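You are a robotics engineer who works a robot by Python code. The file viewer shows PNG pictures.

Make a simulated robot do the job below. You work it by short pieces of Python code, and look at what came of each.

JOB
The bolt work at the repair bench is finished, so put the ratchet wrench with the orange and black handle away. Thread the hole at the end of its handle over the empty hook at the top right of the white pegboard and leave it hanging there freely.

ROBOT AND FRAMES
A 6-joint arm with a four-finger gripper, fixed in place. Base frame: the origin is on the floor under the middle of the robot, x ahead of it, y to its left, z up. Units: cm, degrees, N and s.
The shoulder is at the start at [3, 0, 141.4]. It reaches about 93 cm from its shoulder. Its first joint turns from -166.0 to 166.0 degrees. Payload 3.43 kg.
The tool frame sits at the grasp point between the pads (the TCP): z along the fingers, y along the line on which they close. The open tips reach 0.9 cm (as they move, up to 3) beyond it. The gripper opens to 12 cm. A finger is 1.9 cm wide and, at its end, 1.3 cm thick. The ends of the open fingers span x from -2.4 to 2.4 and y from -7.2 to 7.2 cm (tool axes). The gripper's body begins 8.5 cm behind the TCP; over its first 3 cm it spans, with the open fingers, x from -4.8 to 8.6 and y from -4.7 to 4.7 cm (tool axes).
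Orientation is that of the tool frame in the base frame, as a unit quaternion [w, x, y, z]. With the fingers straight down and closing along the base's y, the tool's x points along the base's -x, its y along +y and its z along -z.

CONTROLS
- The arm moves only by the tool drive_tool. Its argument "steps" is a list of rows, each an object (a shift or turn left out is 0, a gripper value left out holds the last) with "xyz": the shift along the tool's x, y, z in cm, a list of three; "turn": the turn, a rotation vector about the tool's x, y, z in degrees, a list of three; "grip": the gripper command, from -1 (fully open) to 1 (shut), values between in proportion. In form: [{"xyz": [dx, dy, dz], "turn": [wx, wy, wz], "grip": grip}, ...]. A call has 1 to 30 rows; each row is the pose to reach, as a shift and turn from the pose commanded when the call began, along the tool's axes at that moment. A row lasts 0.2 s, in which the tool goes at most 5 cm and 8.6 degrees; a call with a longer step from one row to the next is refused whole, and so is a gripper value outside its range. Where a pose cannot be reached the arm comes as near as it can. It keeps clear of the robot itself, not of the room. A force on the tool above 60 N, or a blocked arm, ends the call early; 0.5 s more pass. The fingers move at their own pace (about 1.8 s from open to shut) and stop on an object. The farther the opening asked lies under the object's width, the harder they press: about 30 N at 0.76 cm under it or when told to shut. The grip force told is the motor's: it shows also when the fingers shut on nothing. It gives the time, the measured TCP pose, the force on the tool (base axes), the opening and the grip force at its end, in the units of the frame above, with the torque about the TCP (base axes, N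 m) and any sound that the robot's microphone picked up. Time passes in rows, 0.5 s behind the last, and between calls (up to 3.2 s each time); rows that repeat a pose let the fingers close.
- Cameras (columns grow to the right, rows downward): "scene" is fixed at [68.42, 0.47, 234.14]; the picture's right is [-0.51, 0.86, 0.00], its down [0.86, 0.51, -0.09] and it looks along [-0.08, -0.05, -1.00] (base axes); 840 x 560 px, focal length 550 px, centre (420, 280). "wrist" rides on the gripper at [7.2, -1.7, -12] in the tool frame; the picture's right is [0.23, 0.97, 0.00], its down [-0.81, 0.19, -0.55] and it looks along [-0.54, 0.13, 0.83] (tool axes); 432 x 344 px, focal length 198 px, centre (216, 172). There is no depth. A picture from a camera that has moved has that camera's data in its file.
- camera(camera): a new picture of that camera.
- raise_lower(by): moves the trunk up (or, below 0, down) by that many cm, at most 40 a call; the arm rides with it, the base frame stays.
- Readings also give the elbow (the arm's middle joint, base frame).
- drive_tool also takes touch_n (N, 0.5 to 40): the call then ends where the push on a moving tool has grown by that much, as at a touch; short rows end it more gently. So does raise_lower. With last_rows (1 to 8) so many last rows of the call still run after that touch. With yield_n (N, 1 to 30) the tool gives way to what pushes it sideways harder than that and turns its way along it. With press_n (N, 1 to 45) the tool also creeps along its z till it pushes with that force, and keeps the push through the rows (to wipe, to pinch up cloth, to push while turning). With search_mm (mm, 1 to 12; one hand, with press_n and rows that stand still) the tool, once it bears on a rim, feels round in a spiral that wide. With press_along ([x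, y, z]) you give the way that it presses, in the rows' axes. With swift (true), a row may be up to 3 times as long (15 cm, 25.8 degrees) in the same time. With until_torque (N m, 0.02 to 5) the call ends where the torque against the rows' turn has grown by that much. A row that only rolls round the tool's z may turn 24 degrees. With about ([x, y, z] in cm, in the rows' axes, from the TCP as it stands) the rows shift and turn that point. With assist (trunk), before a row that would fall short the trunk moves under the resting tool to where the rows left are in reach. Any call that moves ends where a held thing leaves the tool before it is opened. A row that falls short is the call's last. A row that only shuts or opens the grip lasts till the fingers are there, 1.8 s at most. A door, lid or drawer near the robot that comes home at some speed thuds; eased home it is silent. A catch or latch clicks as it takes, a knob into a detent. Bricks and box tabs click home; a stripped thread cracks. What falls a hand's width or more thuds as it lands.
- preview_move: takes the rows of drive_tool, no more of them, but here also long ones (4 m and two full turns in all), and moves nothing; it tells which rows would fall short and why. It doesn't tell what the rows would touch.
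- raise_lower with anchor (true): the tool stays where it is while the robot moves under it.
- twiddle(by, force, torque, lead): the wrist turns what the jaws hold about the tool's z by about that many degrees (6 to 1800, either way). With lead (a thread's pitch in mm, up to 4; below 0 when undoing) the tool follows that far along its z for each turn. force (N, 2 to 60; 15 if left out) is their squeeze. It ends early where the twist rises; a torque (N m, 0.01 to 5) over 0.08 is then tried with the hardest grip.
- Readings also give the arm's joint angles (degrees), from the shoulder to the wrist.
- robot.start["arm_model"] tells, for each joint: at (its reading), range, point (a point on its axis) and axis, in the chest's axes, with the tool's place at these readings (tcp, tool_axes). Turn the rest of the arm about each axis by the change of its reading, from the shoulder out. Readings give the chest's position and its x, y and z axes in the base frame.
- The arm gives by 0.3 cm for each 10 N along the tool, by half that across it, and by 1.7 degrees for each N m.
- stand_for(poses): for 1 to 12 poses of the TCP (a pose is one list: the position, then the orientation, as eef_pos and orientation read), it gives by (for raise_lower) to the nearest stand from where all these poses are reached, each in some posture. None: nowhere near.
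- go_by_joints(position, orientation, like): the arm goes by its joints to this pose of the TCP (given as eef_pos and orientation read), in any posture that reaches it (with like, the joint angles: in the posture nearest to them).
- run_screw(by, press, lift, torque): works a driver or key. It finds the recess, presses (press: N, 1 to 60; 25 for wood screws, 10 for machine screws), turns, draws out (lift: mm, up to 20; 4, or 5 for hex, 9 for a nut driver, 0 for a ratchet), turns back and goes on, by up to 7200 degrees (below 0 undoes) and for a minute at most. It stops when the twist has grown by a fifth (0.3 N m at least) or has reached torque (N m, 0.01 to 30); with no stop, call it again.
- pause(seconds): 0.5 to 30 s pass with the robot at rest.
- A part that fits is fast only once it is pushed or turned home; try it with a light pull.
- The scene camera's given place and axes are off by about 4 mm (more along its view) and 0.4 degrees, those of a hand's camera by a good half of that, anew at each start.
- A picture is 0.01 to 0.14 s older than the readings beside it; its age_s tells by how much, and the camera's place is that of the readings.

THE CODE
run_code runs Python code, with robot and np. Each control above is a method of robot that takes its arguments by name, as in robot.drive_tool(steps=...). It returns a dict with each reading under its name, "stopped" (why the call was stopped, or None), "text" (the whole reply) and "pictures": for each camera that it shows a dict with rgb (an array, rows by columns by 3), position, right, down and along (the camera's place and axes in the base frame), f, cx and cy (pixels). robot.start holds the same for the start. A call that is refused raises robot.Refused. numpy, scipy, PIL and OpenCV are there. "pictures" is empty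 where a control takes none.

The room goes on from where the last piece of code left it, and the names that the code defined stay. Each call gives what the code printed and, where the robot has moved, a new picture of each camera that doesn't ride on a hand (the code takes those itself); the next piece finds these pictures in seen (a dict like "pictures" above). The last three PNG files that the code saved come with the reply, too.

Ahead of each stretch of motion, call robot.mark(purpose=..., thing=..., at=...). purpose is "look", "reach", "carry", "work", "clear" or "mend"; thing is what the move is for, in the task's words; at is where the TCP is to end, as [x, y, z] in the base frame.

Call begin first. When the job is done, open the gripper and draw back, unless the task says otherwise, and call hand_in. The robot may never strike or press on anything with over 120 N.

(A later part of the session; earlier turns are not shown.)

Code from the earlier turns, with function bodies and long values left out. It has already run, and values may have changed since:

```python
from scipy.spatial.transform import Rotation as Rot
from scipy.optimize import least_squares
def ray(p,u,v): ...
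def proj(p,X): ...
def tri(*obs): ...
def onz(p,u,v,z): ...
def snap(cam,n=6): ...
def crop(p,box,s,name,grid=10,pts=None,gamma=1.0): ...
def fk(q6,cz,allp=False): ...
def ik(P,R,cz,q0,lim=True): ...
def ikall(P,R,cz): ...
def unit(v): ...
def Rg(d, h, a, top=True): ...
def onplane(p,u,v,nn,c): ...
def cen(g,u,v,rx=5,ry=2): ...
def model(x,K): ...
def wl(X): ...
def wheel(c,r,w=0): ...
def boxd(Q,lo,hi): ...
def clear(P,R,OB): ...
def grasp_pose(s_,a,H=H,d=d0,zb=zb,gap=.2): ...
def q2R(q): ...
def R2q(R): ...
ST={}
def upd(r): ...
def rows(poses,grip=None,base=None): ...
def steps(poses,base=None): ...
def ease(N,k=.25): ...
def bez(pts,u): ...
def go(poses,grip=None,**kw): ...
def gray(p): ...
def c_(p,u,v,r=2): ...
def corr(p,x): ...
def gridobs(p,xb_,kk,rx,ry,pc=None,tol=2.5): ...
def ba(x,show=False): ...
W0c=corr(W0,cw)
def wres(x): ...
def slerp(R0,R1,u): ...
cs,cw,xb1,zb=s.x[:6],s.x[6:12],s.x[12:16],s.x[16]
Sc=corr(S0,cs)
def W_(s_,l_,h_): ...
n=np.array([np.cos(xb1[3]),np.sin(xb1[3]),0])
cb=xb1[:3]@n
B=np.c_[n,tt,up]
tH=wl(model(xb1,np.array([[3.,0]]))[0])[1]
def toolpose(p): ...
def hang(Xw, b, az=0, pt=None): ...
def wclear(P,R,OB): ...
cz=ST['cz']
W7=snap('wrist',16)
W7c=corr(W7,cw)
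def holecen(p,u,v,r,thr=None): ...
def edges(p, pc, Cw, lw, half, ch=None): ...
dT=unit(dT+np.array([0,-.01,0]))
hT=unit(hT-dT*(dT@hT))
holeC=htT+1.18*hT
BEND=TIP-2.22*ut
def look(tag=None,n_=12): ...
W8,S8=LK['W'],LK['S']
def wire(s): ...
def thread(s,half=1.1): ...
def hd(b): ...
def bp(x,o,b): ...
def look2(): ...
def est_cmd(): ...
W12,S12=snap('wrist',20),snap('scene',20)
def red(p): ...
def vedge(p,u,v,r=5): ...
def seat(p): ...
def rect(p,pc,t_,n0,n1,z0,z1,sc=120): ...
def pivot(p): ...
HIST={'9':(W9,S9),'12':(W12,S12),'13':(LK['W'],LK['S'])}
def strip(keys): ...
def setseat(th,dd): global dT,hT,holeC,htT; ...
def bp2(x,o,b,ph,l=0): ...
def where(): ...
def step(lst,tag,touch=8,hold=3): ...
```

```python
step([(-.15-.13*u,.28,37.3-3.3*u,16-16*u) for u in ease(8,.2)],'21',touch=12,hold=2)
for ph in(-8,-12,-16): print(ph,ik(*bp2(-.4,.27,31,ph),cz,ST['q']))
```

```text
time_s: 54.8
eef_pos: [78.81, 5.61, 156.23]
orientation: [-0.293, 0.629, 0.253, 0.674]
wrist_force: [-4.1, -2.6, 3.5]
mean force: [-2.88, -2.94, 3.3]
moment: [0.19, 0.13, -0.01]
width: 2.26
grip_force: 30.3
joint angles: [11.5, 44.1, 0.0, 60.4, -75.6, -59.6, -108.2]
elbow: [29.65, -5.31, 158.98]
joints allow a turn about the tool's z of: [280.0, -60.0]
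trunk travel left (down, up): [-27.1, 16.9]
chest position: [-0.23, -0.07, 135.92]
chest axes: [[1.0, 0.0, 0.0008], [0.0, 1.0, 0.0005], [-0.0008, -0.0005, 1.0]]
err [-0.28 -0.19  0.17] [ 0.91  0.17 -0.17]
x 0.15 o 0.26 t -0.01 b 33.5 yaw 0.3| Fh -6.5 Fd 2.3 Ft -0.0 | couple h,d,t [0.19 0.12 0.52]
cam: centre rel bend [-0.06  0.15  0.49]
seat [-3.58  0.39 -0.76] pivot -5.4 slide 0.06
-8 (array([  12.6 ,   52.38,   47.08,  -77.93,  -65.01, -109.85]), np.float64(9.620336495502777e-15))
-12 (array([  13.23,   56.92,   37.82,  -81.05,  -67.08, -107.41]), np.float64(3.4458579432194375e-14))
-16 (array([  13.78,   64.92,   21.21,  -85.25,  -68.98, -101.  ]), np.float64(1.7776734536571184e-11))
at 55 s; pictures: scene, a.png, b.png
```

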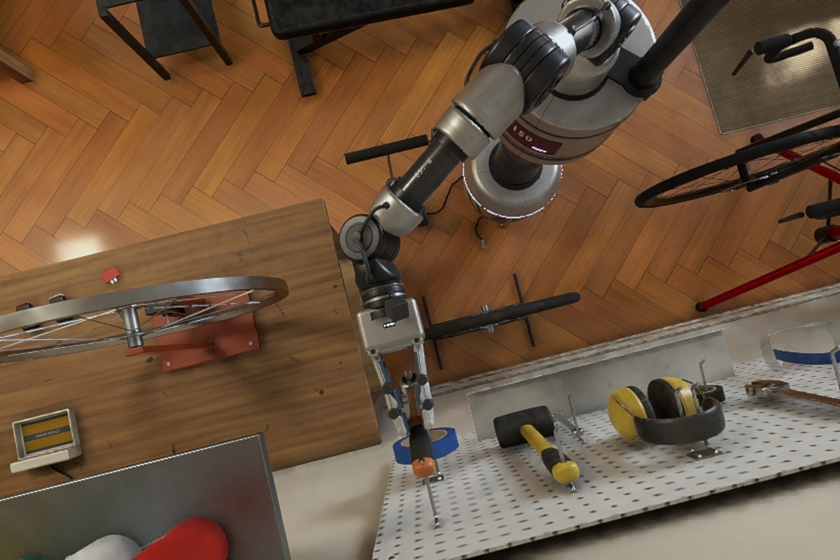

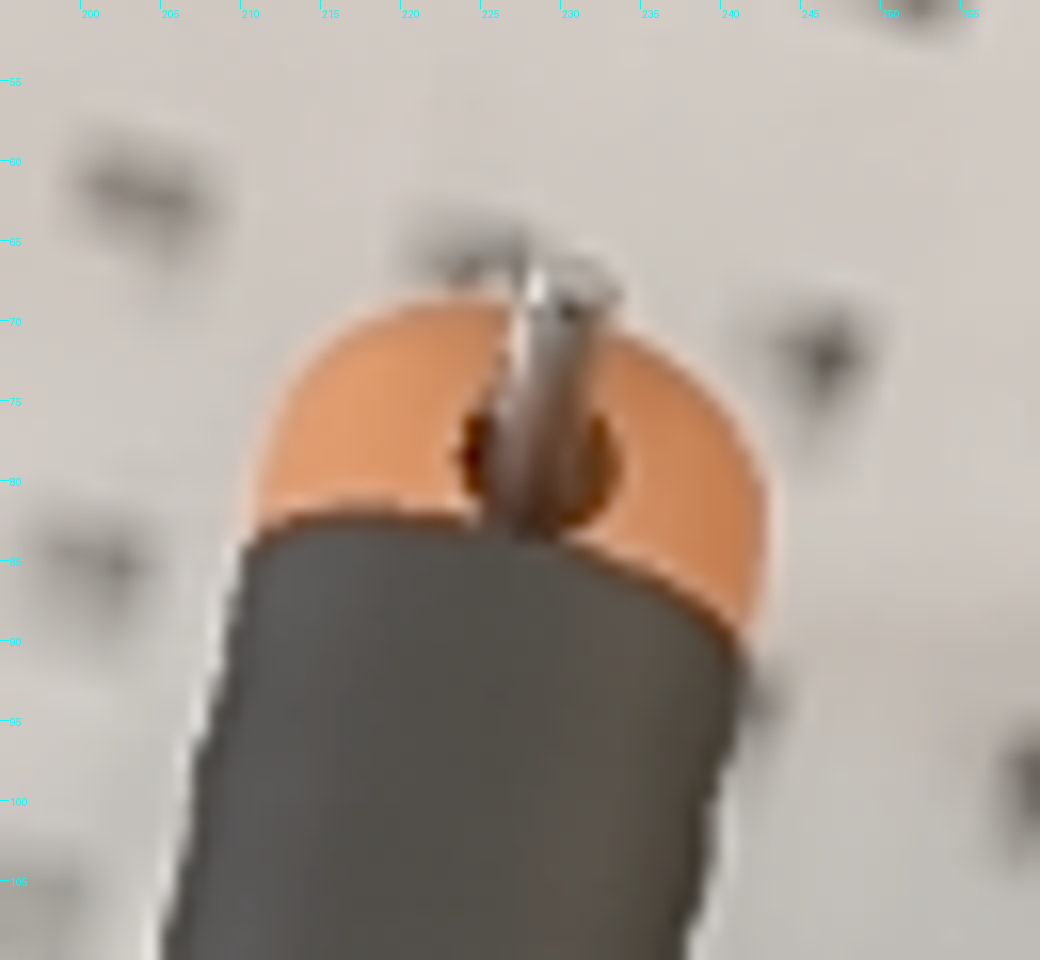

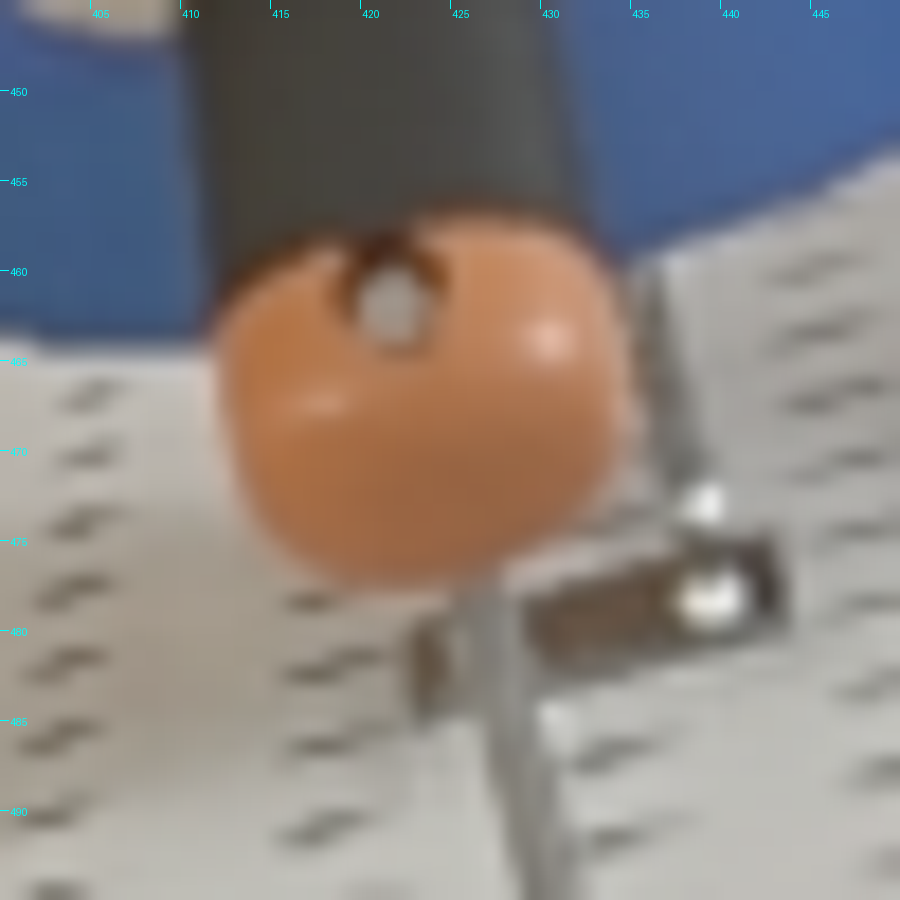

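```python
step([(-.28-.2*u,.28,34-5*u**1.2,21*u) for u in ease(10,.2)],'22',touch=12,hold=2)
```

```text
time_s: 57.4
eef_pos: [77.55, 8.13, 155.97]
orientation: [-0.33, 0.652, 0.074, 0.678]
wrist_force: [-1.4, -2.0, 2.1]
mean force: [-3.04, -2.81, 1.49]
moment: [0.11, -0.23, -0.09]
width: 2.26
grip_force: 29.8
joint angles: [5.3, 34.4, 0.0, 80.8, -52.9, -49.3, -113.7]
elbow: [26.01, -2.09, 162.84]
joints allow a turn about the tool's z of: [280.0, -60.0]
trunk travel left (down, up): [-27.1, 16.9]
chest position: [-0.2, -0.07, 135.92]
chest axes: [[1.0, 0.0, 0.0006], [0.0, 1.0, 0.0005], [-0.0006, -0.0005, 1.0]]
err [-0.2  -0.17  0.11] [ 0.65 -0.53 -0.28]
x -0.09 o 0.28 t -0.01 b 28.2 yaw -0.2| Fh -5.4 Fd 1.3 Ft 0.2 | couple h,d,t [0.05 0.04 0.17]
cam: centre rel bend [0.02 0.17 0.47]
seat [-3.79  0.36  0.84] pivot -5.7 slide 0.07
at 57 s; pictures: scene, a.png, b.png
```

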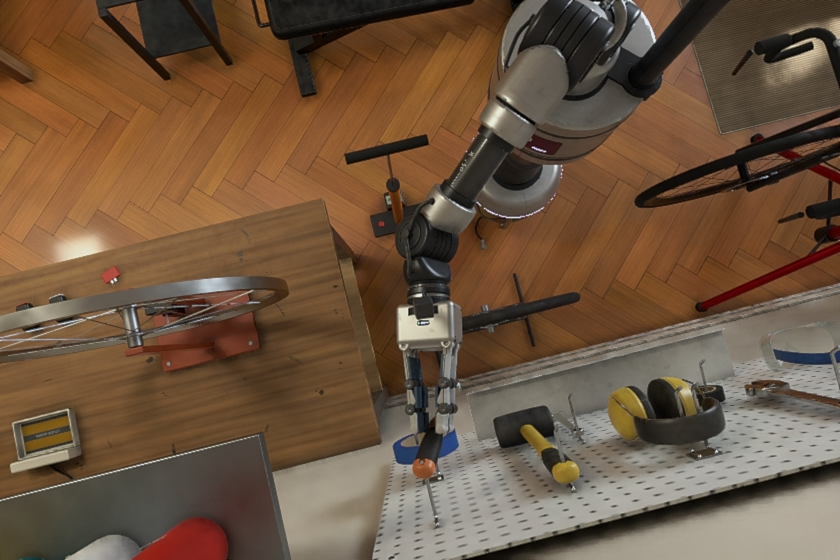

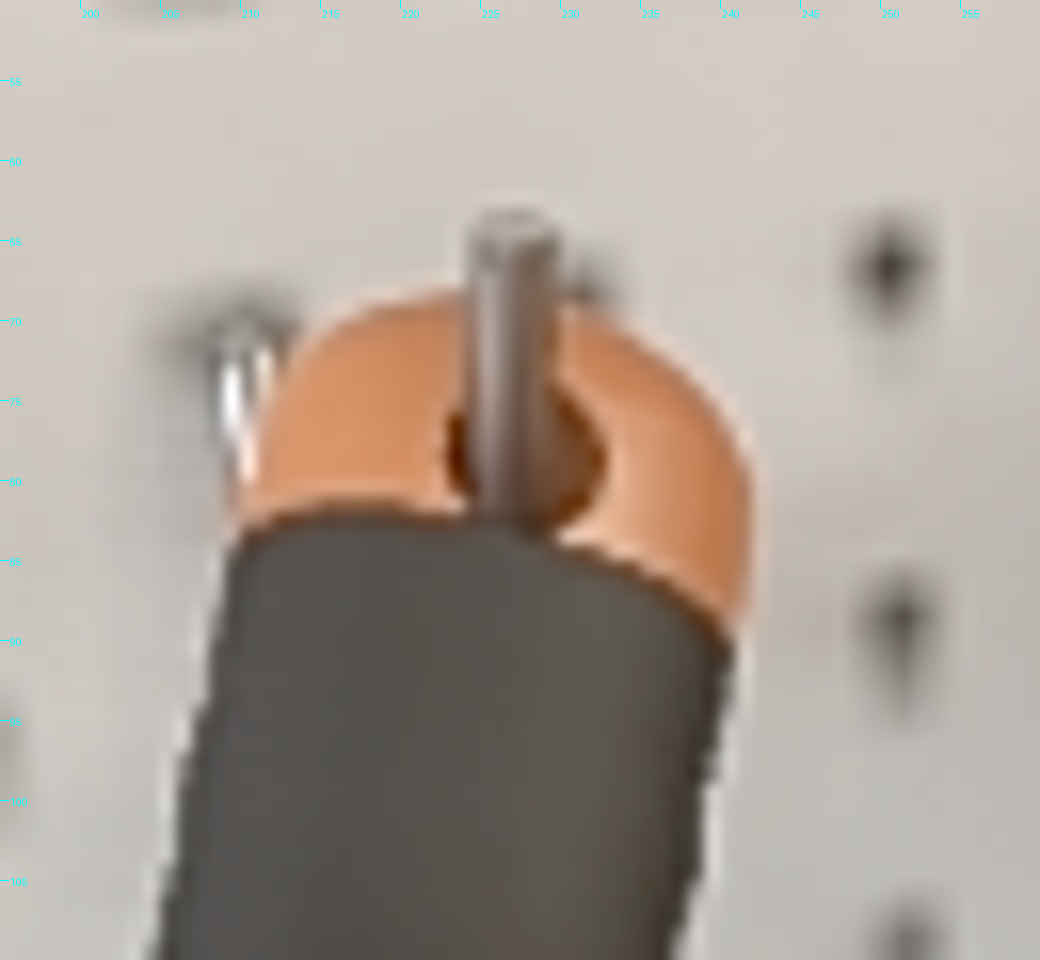

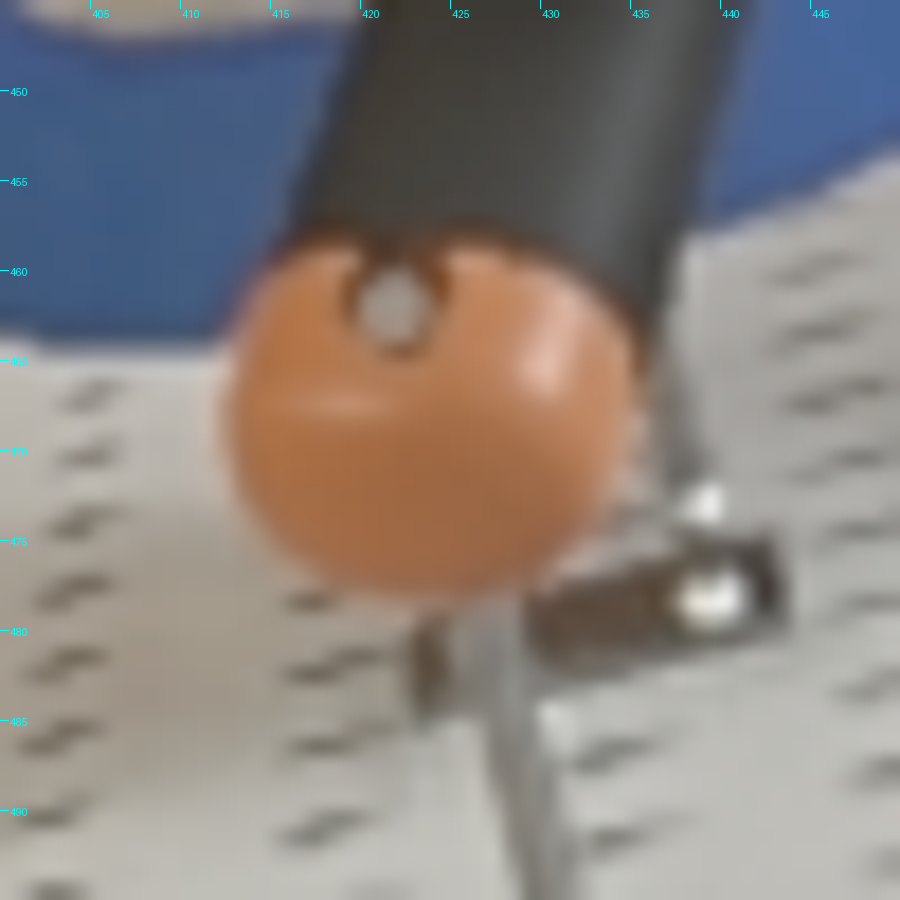

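```python
step([(-.48-.17*u,.28-.03*u,29-8*u**1.3,21-13*u) for u in ease(8,.2)],'23',touch=12,hold=2)
```

```text
time_s: 59.6
eef_pos: [79.45, 7.72, 154.54]
orientation: [-0.335, 0.57, 0.163, 0.732]
wrist_force: [0.3, -1.1, -3.4]
mean force: [0.01, -0.01, -2.65]
moment: [-0.06, 0.05, 0.0]
width: 2.26
grip_force: 29.2
joint angles: [7.5, 45.6, 0.0, 69.9, -52.6, -63.5, -122.7]
elbow: [30.63, -3.75, 157.96]
joints allow a turn about the tool's z of: [290.0, -50.0]
trunk travel left (down, up): [-27.1, 16.9]
chest position: [-0.06, -0.1, 135.88]
chest axes: [[1.0, 0.0, -0.0001], [0.0, 1.0, 0.0], [0.0001, 0.0, 1.0]]
err [ 0.02  0.09 -0.13] [ 0.37 -0.28  0.08]
x -0.71 o 0.18 t 0.05 b 20.5 yaw 0.1| Fh 0.2 Fd -0.4 Ft -0.0 | couple h,d,t [0.   0.   0.04]
cam: centre rel bend [0.48 0.17 0.09]
seat [-4.3   0.62 -1.  ] pivot -6.7 slide 0.07
at 60 s; pictures: scene, a.png, b.png
```

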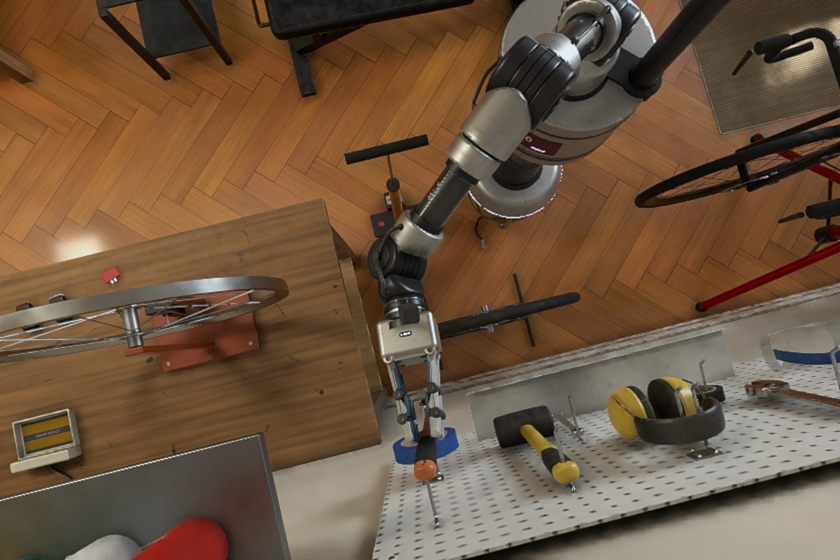

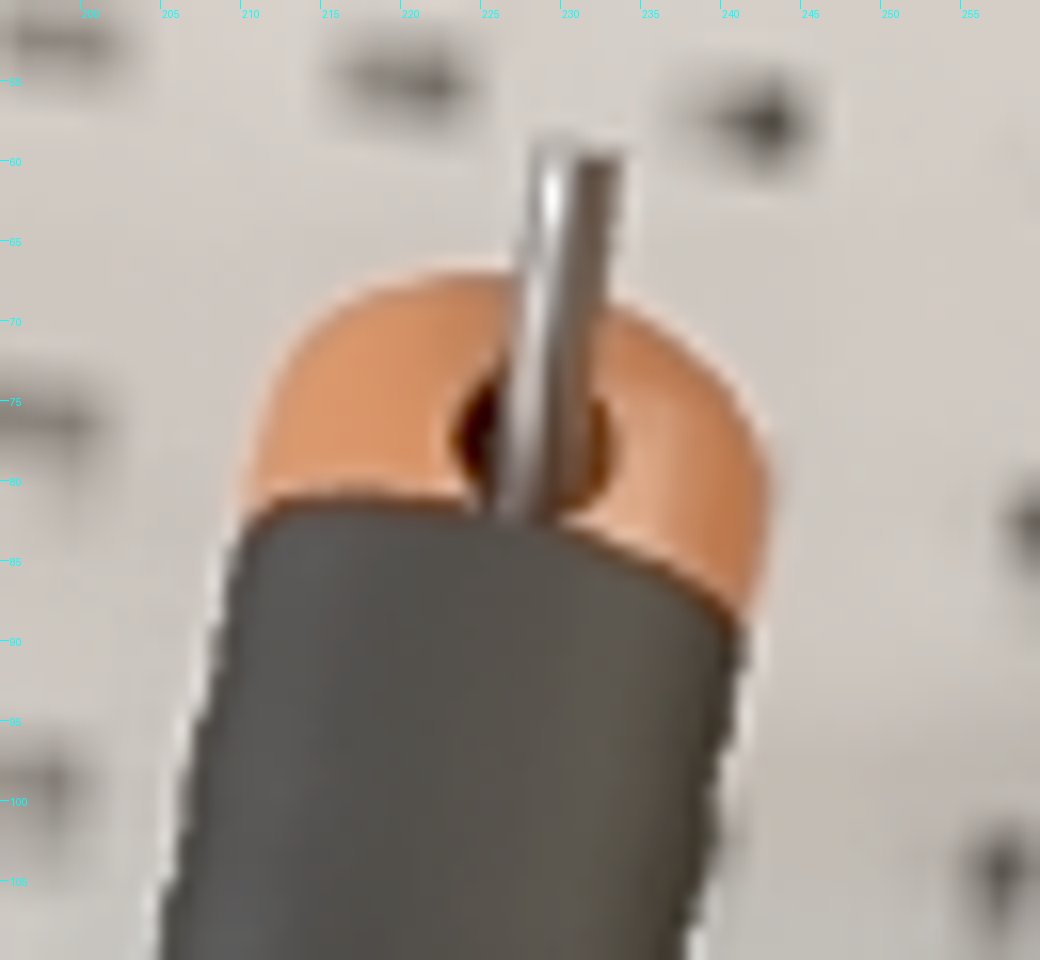

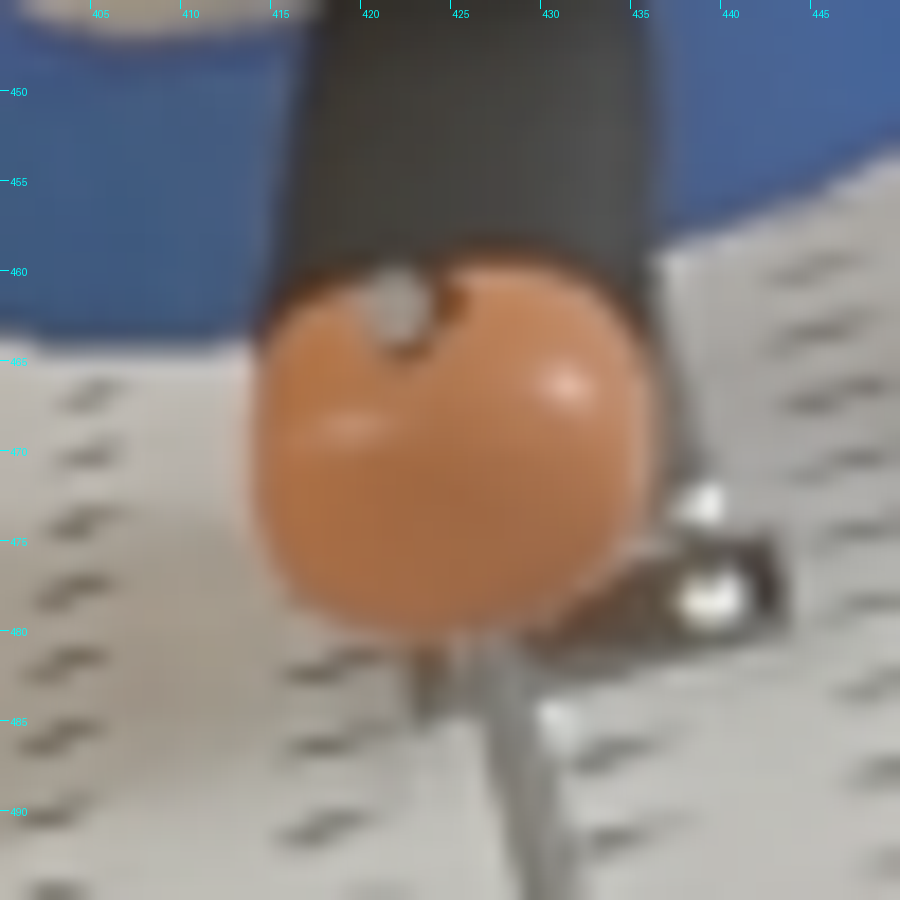

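```python
W23,S23=HIST['23'];W23c=corr(W23,cw)
W16c=corr(HIST['16'][0],cw)
crop(W23,(0,0,432,344),4,'a.png',grid=20)
crop(HIST['16'][0],(0,0,432,344),4,'b.png',grid=20)
crop(W7,(105,155,175,230),14,'c.png',grid=5)
for nn in(-6.5,-5,-4): print(nn,wl(onplane(W7c,150,174.5,n,cb+nn))-[cb,tH,0])
for z in(140,141,142): print(z,wl(onz(Sc,424,462,z))-[cb,tH,0])
print('centre front',wl(tri((Sc,424,438.3),(W0c,255.2,246.3))[0])-[cb,tH,0])
```

```text
-6.5 [ -6.5    0.45 143.66]
-5 [ -5.     0.76 142.94]
-4 [ -4.     0.96 142.46]
140 [ -3.11  -0.77 140.  ]
141 [ -3.34  -0.73 141.  ]
142 [ -3.57  -0.68 142.  ]
centre front [ -6.29  -0.01 136.94]
at 60 s; pictures: a.png, b.png, c.png
```

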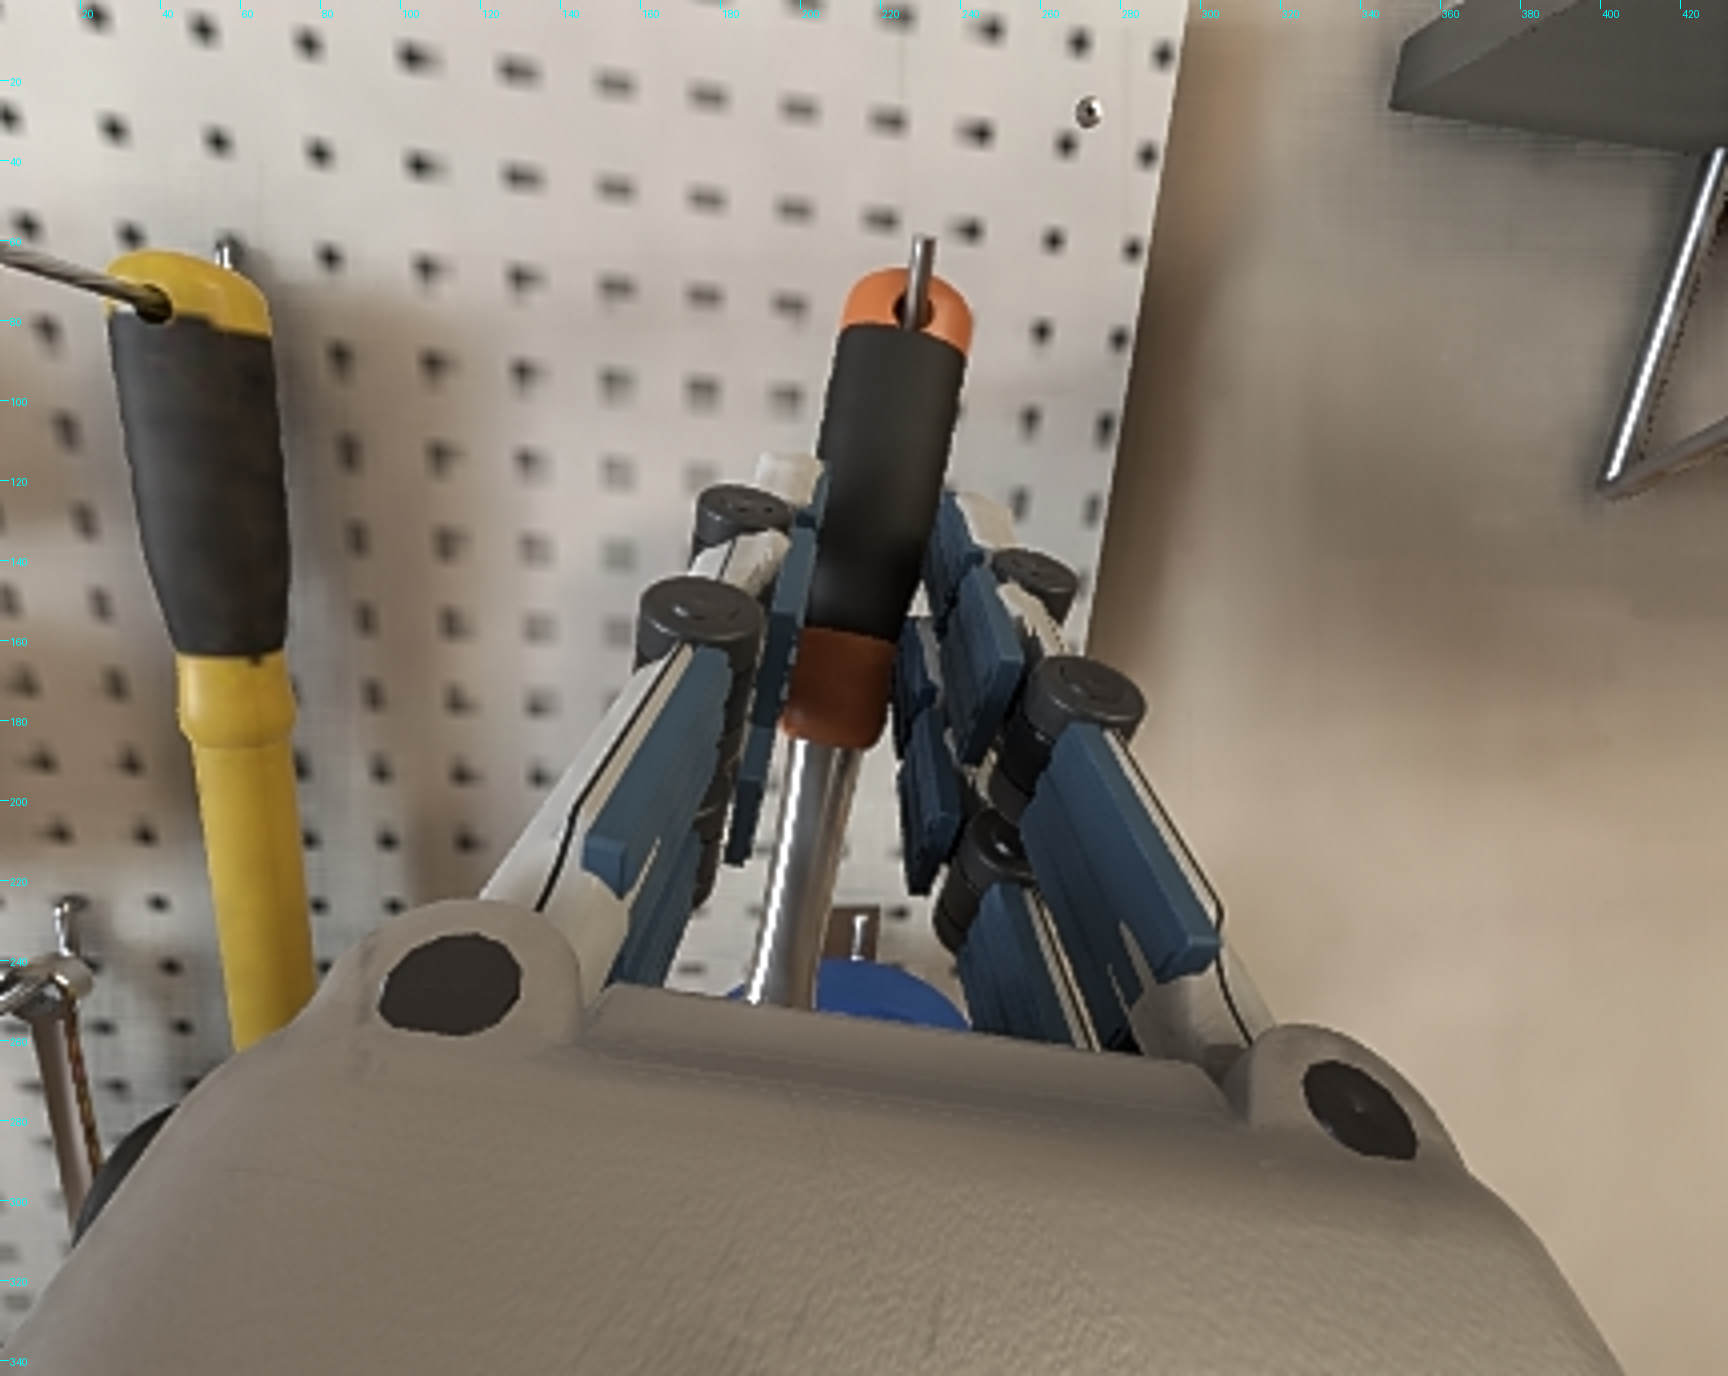

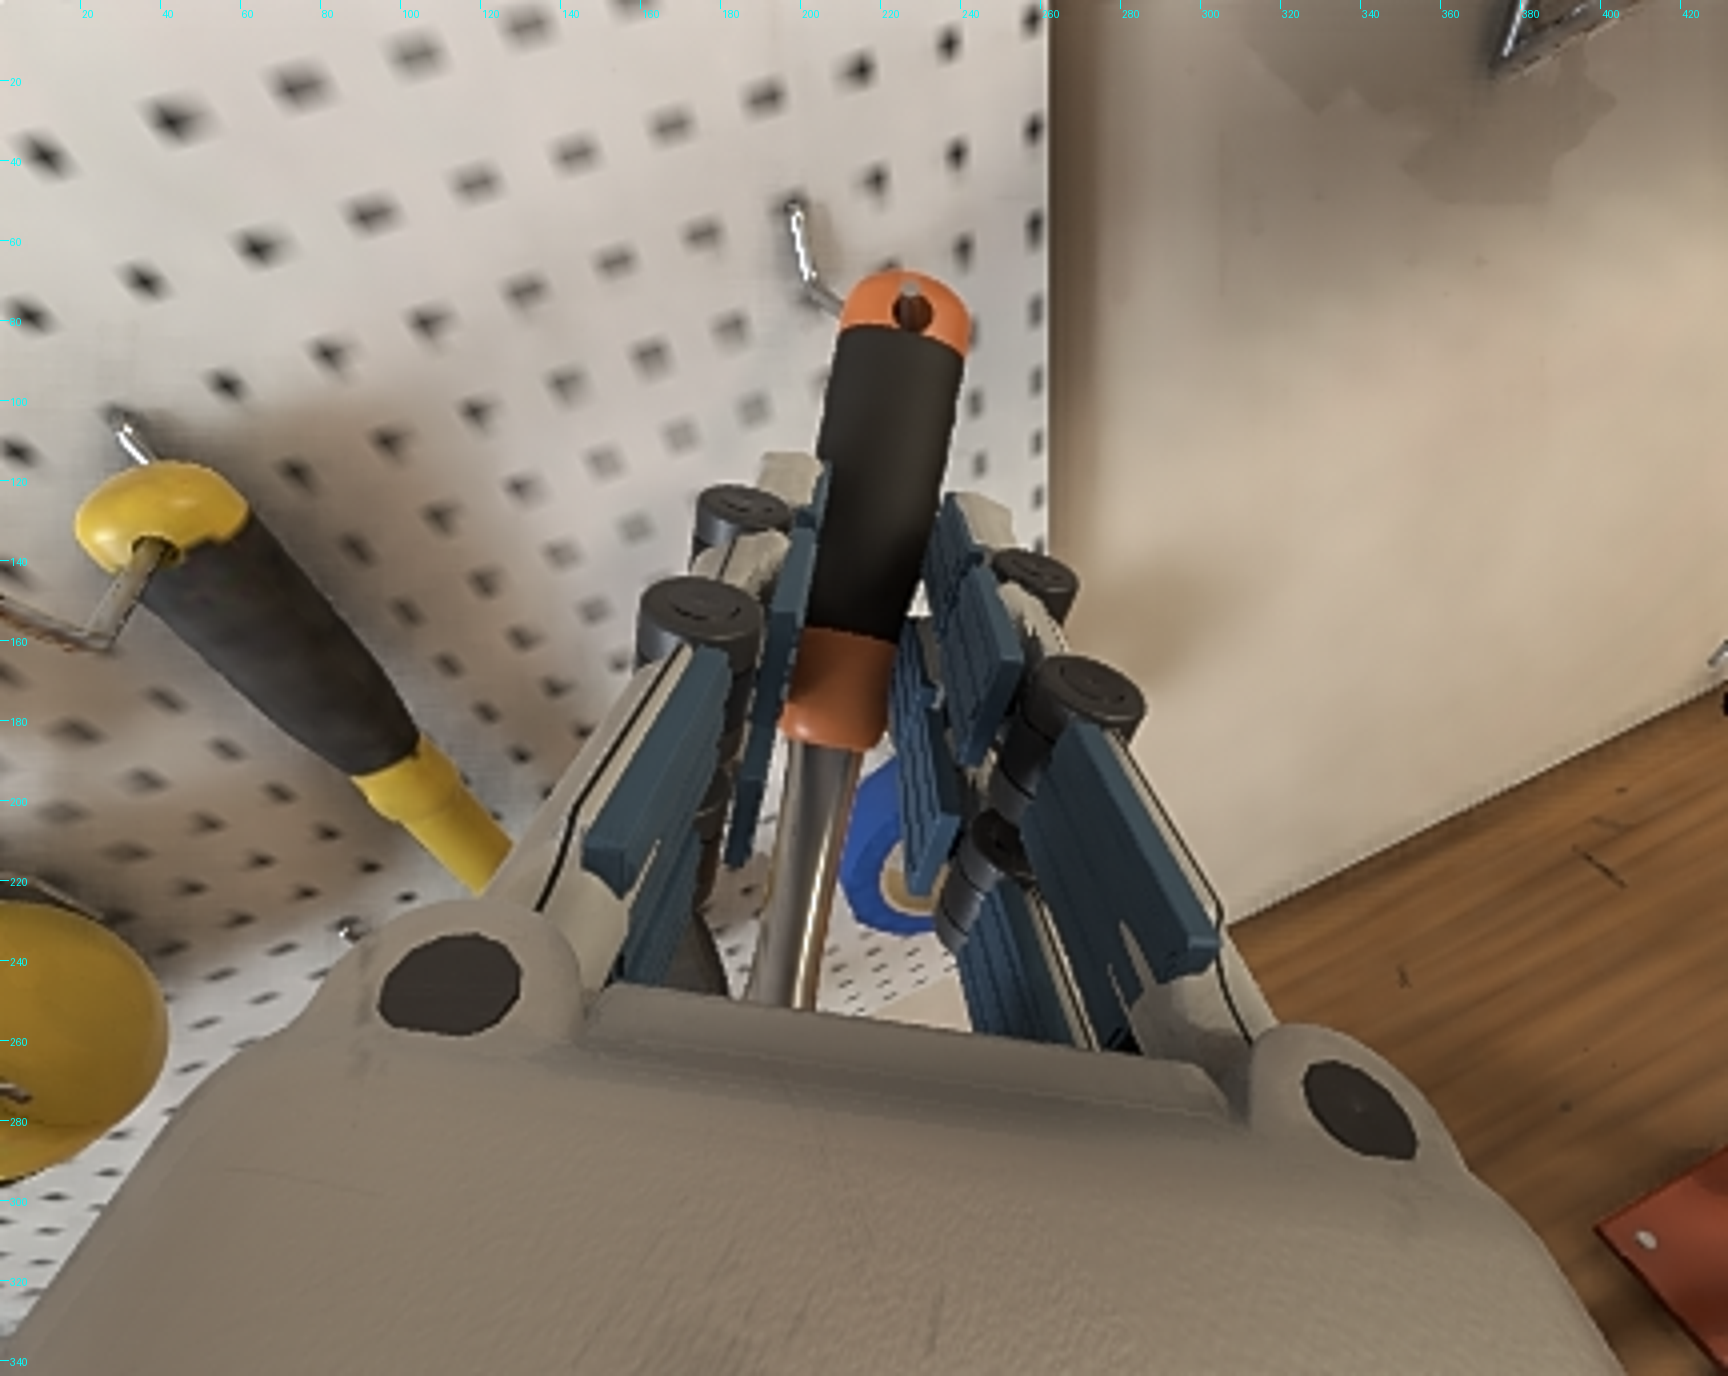

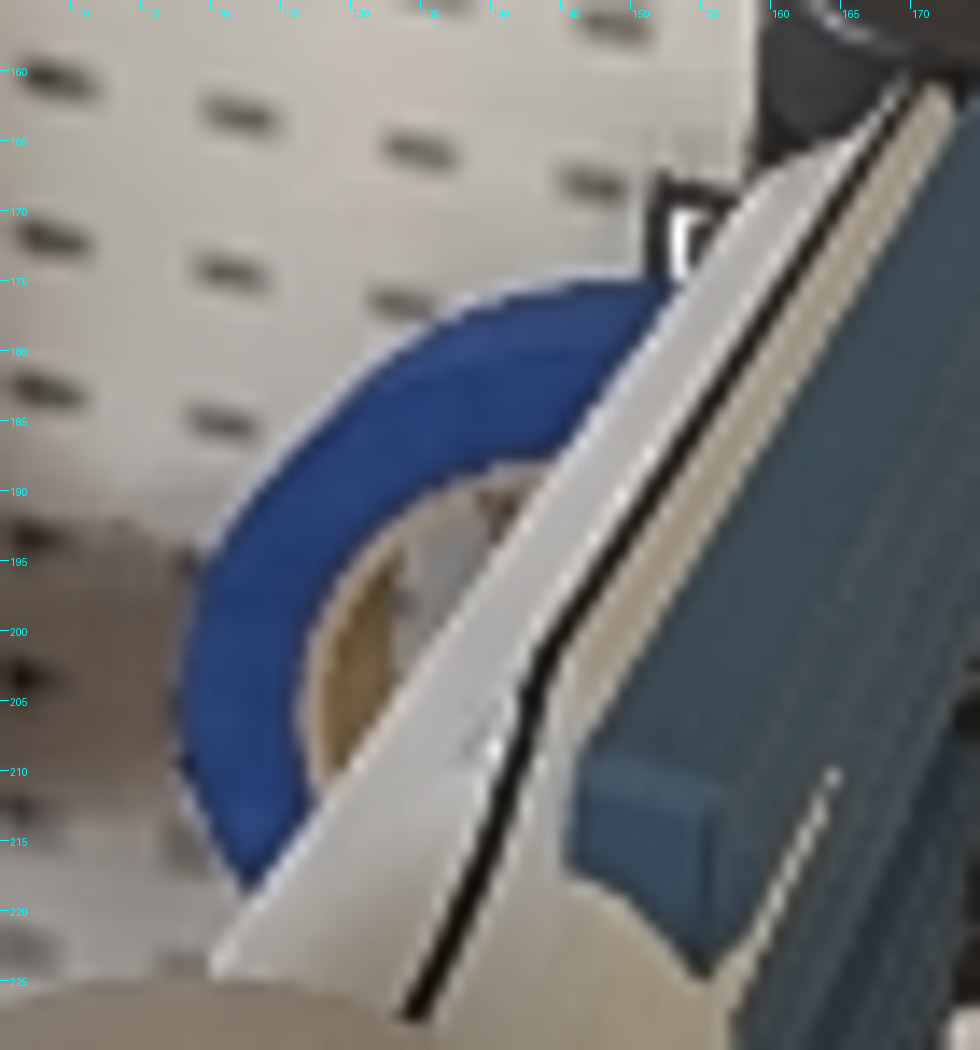

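```python
def refine(p):
    pc=corr(p,cw);kk=[(i,j) for i in range(0,9) for j in range(-7,4)]
    U=proj(pc,model(xb1,np.array(kk,float)))
    kk=[k for k,(u,v) in zip(kk,U) if (v<52 or (v<105 and (u<195 or u>255)) or (u<140 and v<190)) and k[0]!=3]
    Kk,Uo=gridobs(p,xb1,kk,7,5,pc,3.5)
    s=least_squares(lambda x:np.r_[((proj(corr(pc,x),model(xb1,Kk))-Uo)/.6).ravel(),x/[.12,.12,.12,.25,.25,.25]],np.zeros(6),loss='soft_l1');print(len(Kk),s.x);return corr(pc,s.x)
W23r=refine(W23);W7r=refine(W7)
for nn in(-4,-3.6,-3.2): print(nn,[wl(onplane(W23r,u,vedge(W23,u,v,4),n,cb+nn))-[cb,tH,0] for u,v in((208.5,239.5),(222.5,241.5),(230.5,245.5))],[wl(onplane(W7r,u,vedge(W7,u,v,3),n,cb+nn))-[cb,tH,0] for u,v in((148.5,175),(143.5,175.5))])
TC=np.array([cb-5,tH,137.1]);th=np.radians(np.arange(0,360,6))
TAPE=np.vstack([np.c_[np.full_like(th,cb+nn),tH+5.2*np.cos(th),137.1+5.2*np.sin(th)] for nn in(-6.6,-5.6,-4.6,-3.6)])@B.T
THK=np.array([[cb+nn,tH+s_,z] for s_ in(-1.15,1.15) for nn,z in((-9.2,141.2),(-8.6,140.2),(-8,139.8))])@B.T
def onarm(s,b,ph,dz=0,l=0):
    c=B@(BEND+np.array([s,.08+l,.28-.0664*(s+.12)+dz]));P,R=hang(wl(c),b);h,d=hd(b)
    Rm=Rot.from_rotvec(B@h*np.radians(ph)).as_matrix();return c+Rm@(P-c),Rm@R
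def headclear(P,R,OB):
    c=P+R@(holeC-17.06*dT);Q=OB-c;a_=Q@(R@hT);rad=np.linalg.norm(Q-a_[:,None]*(R@hT),axis=1)
    return np.hypot(np.maximum(0,np.abs(a_)-.7),np.maximum(0,rad-1.78)).min()
plan=[(.75,18.5,9.5),(.95,15.5,12),(1.25,12.5,14.5),(1.65,10,16.5),(2.15,8,18),(2.7,6.5,18.5),(3.25,5,18.5),(3.8,4,18.5),(4.3,3,18.5),(4.75,2.5,18),(5.1,2,17.5),(5.35,1.5,17)]
poses=[onarm(*a_) for a_ in plan];q=ST['q']
for (P,R),a_ in list(zip(poses,plan))+[(onarm(5.8,0,ph),ph) for ph in(10,0)]:
    q,e=ik(P,R,cz,q);print(a_,round(headclear(P,R,TAPE),2),clear(P,R,np.r_[TAPE,THK]),q.round(),round(e,2))
print(wl(ST['cmd'][0]+ST['cmd'][1]@holeC)-BEND)
print(robot.preview_move(steps=rows(poses+[onarm(5.8,0,10),onarm(5.8,0,5),onarm(5.8,0,0)],None,ST['cmd']))['text'])
```

```text
32 [ 0.12  0.01  0.22  0.48 -0.09  0.15]
47 [-0.09  0.01  0.01  0.02 -0.02  0.13]
-4 [array([ -4.  ,   0.18, 142.43]), array([ -4.  ,  -1.62, 142.53]), array([ -4.  ,  -2.74, 141.89])] [array([ -4.  ,   1.31, 142.3 ]), array([ -4.  ,   2.18, 141.94])]
-3.6 [array([ -3.6 ,   0.13, 142.14]), array([ -3.6 ,  -1.7 , 142.25]), array([ -3.6 ,  -2.84, 141.6 ])] [array([ -3.6 ,   1.4 , 142.11]), array([ -3.6 ,   2.27, 141.75])]
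-3.2 [array([ -3.2 ,   0.08, 141.85]), array([ -3.2 ,  -1.79, 141.96]), array([ -3.2 ,  -2.94, 141.3 ])] [array([ -3.2 ,   1.48, 141.91]), array([ -3.2 ,   2.37, 141.55])]
(0.75, 18.5, 9.5) 5.15 [10.22 10.54 23.08 12.25] [   7.   46.   70.  -49.  -64. -124.] 0.0
(0.95, 15.5, 12) 4.11 [ 9.48  9.37 22.21 11.03] [   5.   47.   71.  -44.  -65. -125.] 0.0
(1.25, 12.5, 14.5) 3.07 [ 8.58  8.16 21.27  9.73] [   4.   48.   72.  -39.  -66. -126.] 0.0
(1.65, 10, 16.5) 2.33 [ 7.72  7.01 20.38  8.47] [   3.   49.   71.  -36.  -67. -127.] 0.0
(2.15, 8, 18) 2.06 [ 6.93  5.88 19.52  7.28] [   1.   50.   70.  -33.  -68. -127.] 0.0
(2.7, 6.5, 18.5) 2.12 [ 6.26  4.92 18.71  6.21] [   0.   52.   69.  -31.  -68. -128.] 0.0
(3.25, 5, 18.5) 2.07 [ 5.57  3.99 17.86  5.15] [  -0.   54.   66.  -29.  -68. -128.] 0.0
(3.8, 4, 18.5) 2.03 [ 4.99  3.27 17.15  4.26] [  -1.   55.   64.  -28.  -68. -128.] 0.0
(4.3, 3, 18.5) 1.99 [ 4.42  2.66 16.49  3.42] [  -1.   57.   62.  -28.  -68. -128.] 0.0
(4.75, 2.5, 18) 1.86 [ 4.02  2.25 15.97  2.81] [  -2.   58.   59.  -27.  -68. -128.] 0.0
(5.1, 2, 17.5) 1.72 [ 3.71  1.91 15.53  2.29] [  -2.   60.   57.  -27.  -68. -128.] 0.0
(5.35, 1.5, 17) 1.64 [ 3.5   1.63 15.16  1.88] [  -2.   61.   55.  -27.  -67. -128.] 0.0
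10 1.34 [ 3.69  0.9  13.87  0.95] [  -1.   69.   41.  -31.  -67. -129.] 0.0
0 1.34 [ 4.22  1.35 13.45  0.96] [   1.   83.   12.  -41.  -61. -123.] 0.58
[0.63 0.14 0.23]
would fall short: row 15 (row 15: the arm is stretched; short by 0.3 cm and 3.0 degrees; no clear posture reaches the last pose from here; it does with the tool turned by [13.0, 14.0, -23.0] degrees about the base axes; with assist the robot looks for a place from which the rows are in reach)
at 60 s; pictures: scene
```

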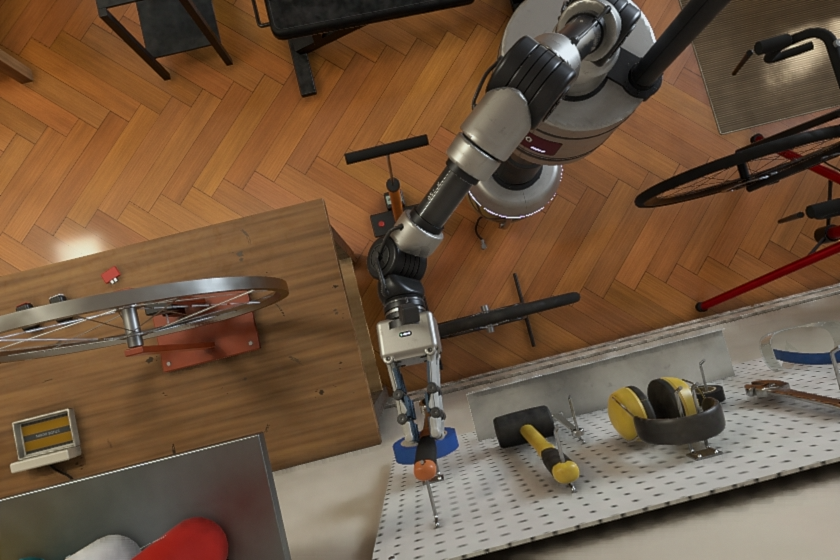

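```python
for nm,p,box in(('a.png',W12,(165,185,235,255)),('b.png',W8,(165,185,235,255)),('c.png',HIST['20'][0],(165,195,255,265))):
    crop(p,box,14,nm,grid=5,pts=proj(corr(p,cw),THK))
for a_,b_ in(((414,428.8),(248.7,253)),((426.7,425.2),(254.5,251))):
    X,e=tri((Sc,*a_),(W0c,*b_));print(wl(X)-[cb,tH,0],e)
```

```text
[ -8.99  -1.38 140.55] [0.36, 0.36]
[ -9.07   0.77 140.65] [0.39, 0.39]
at 60 s; pictures: a.png, b.png, c.png
```

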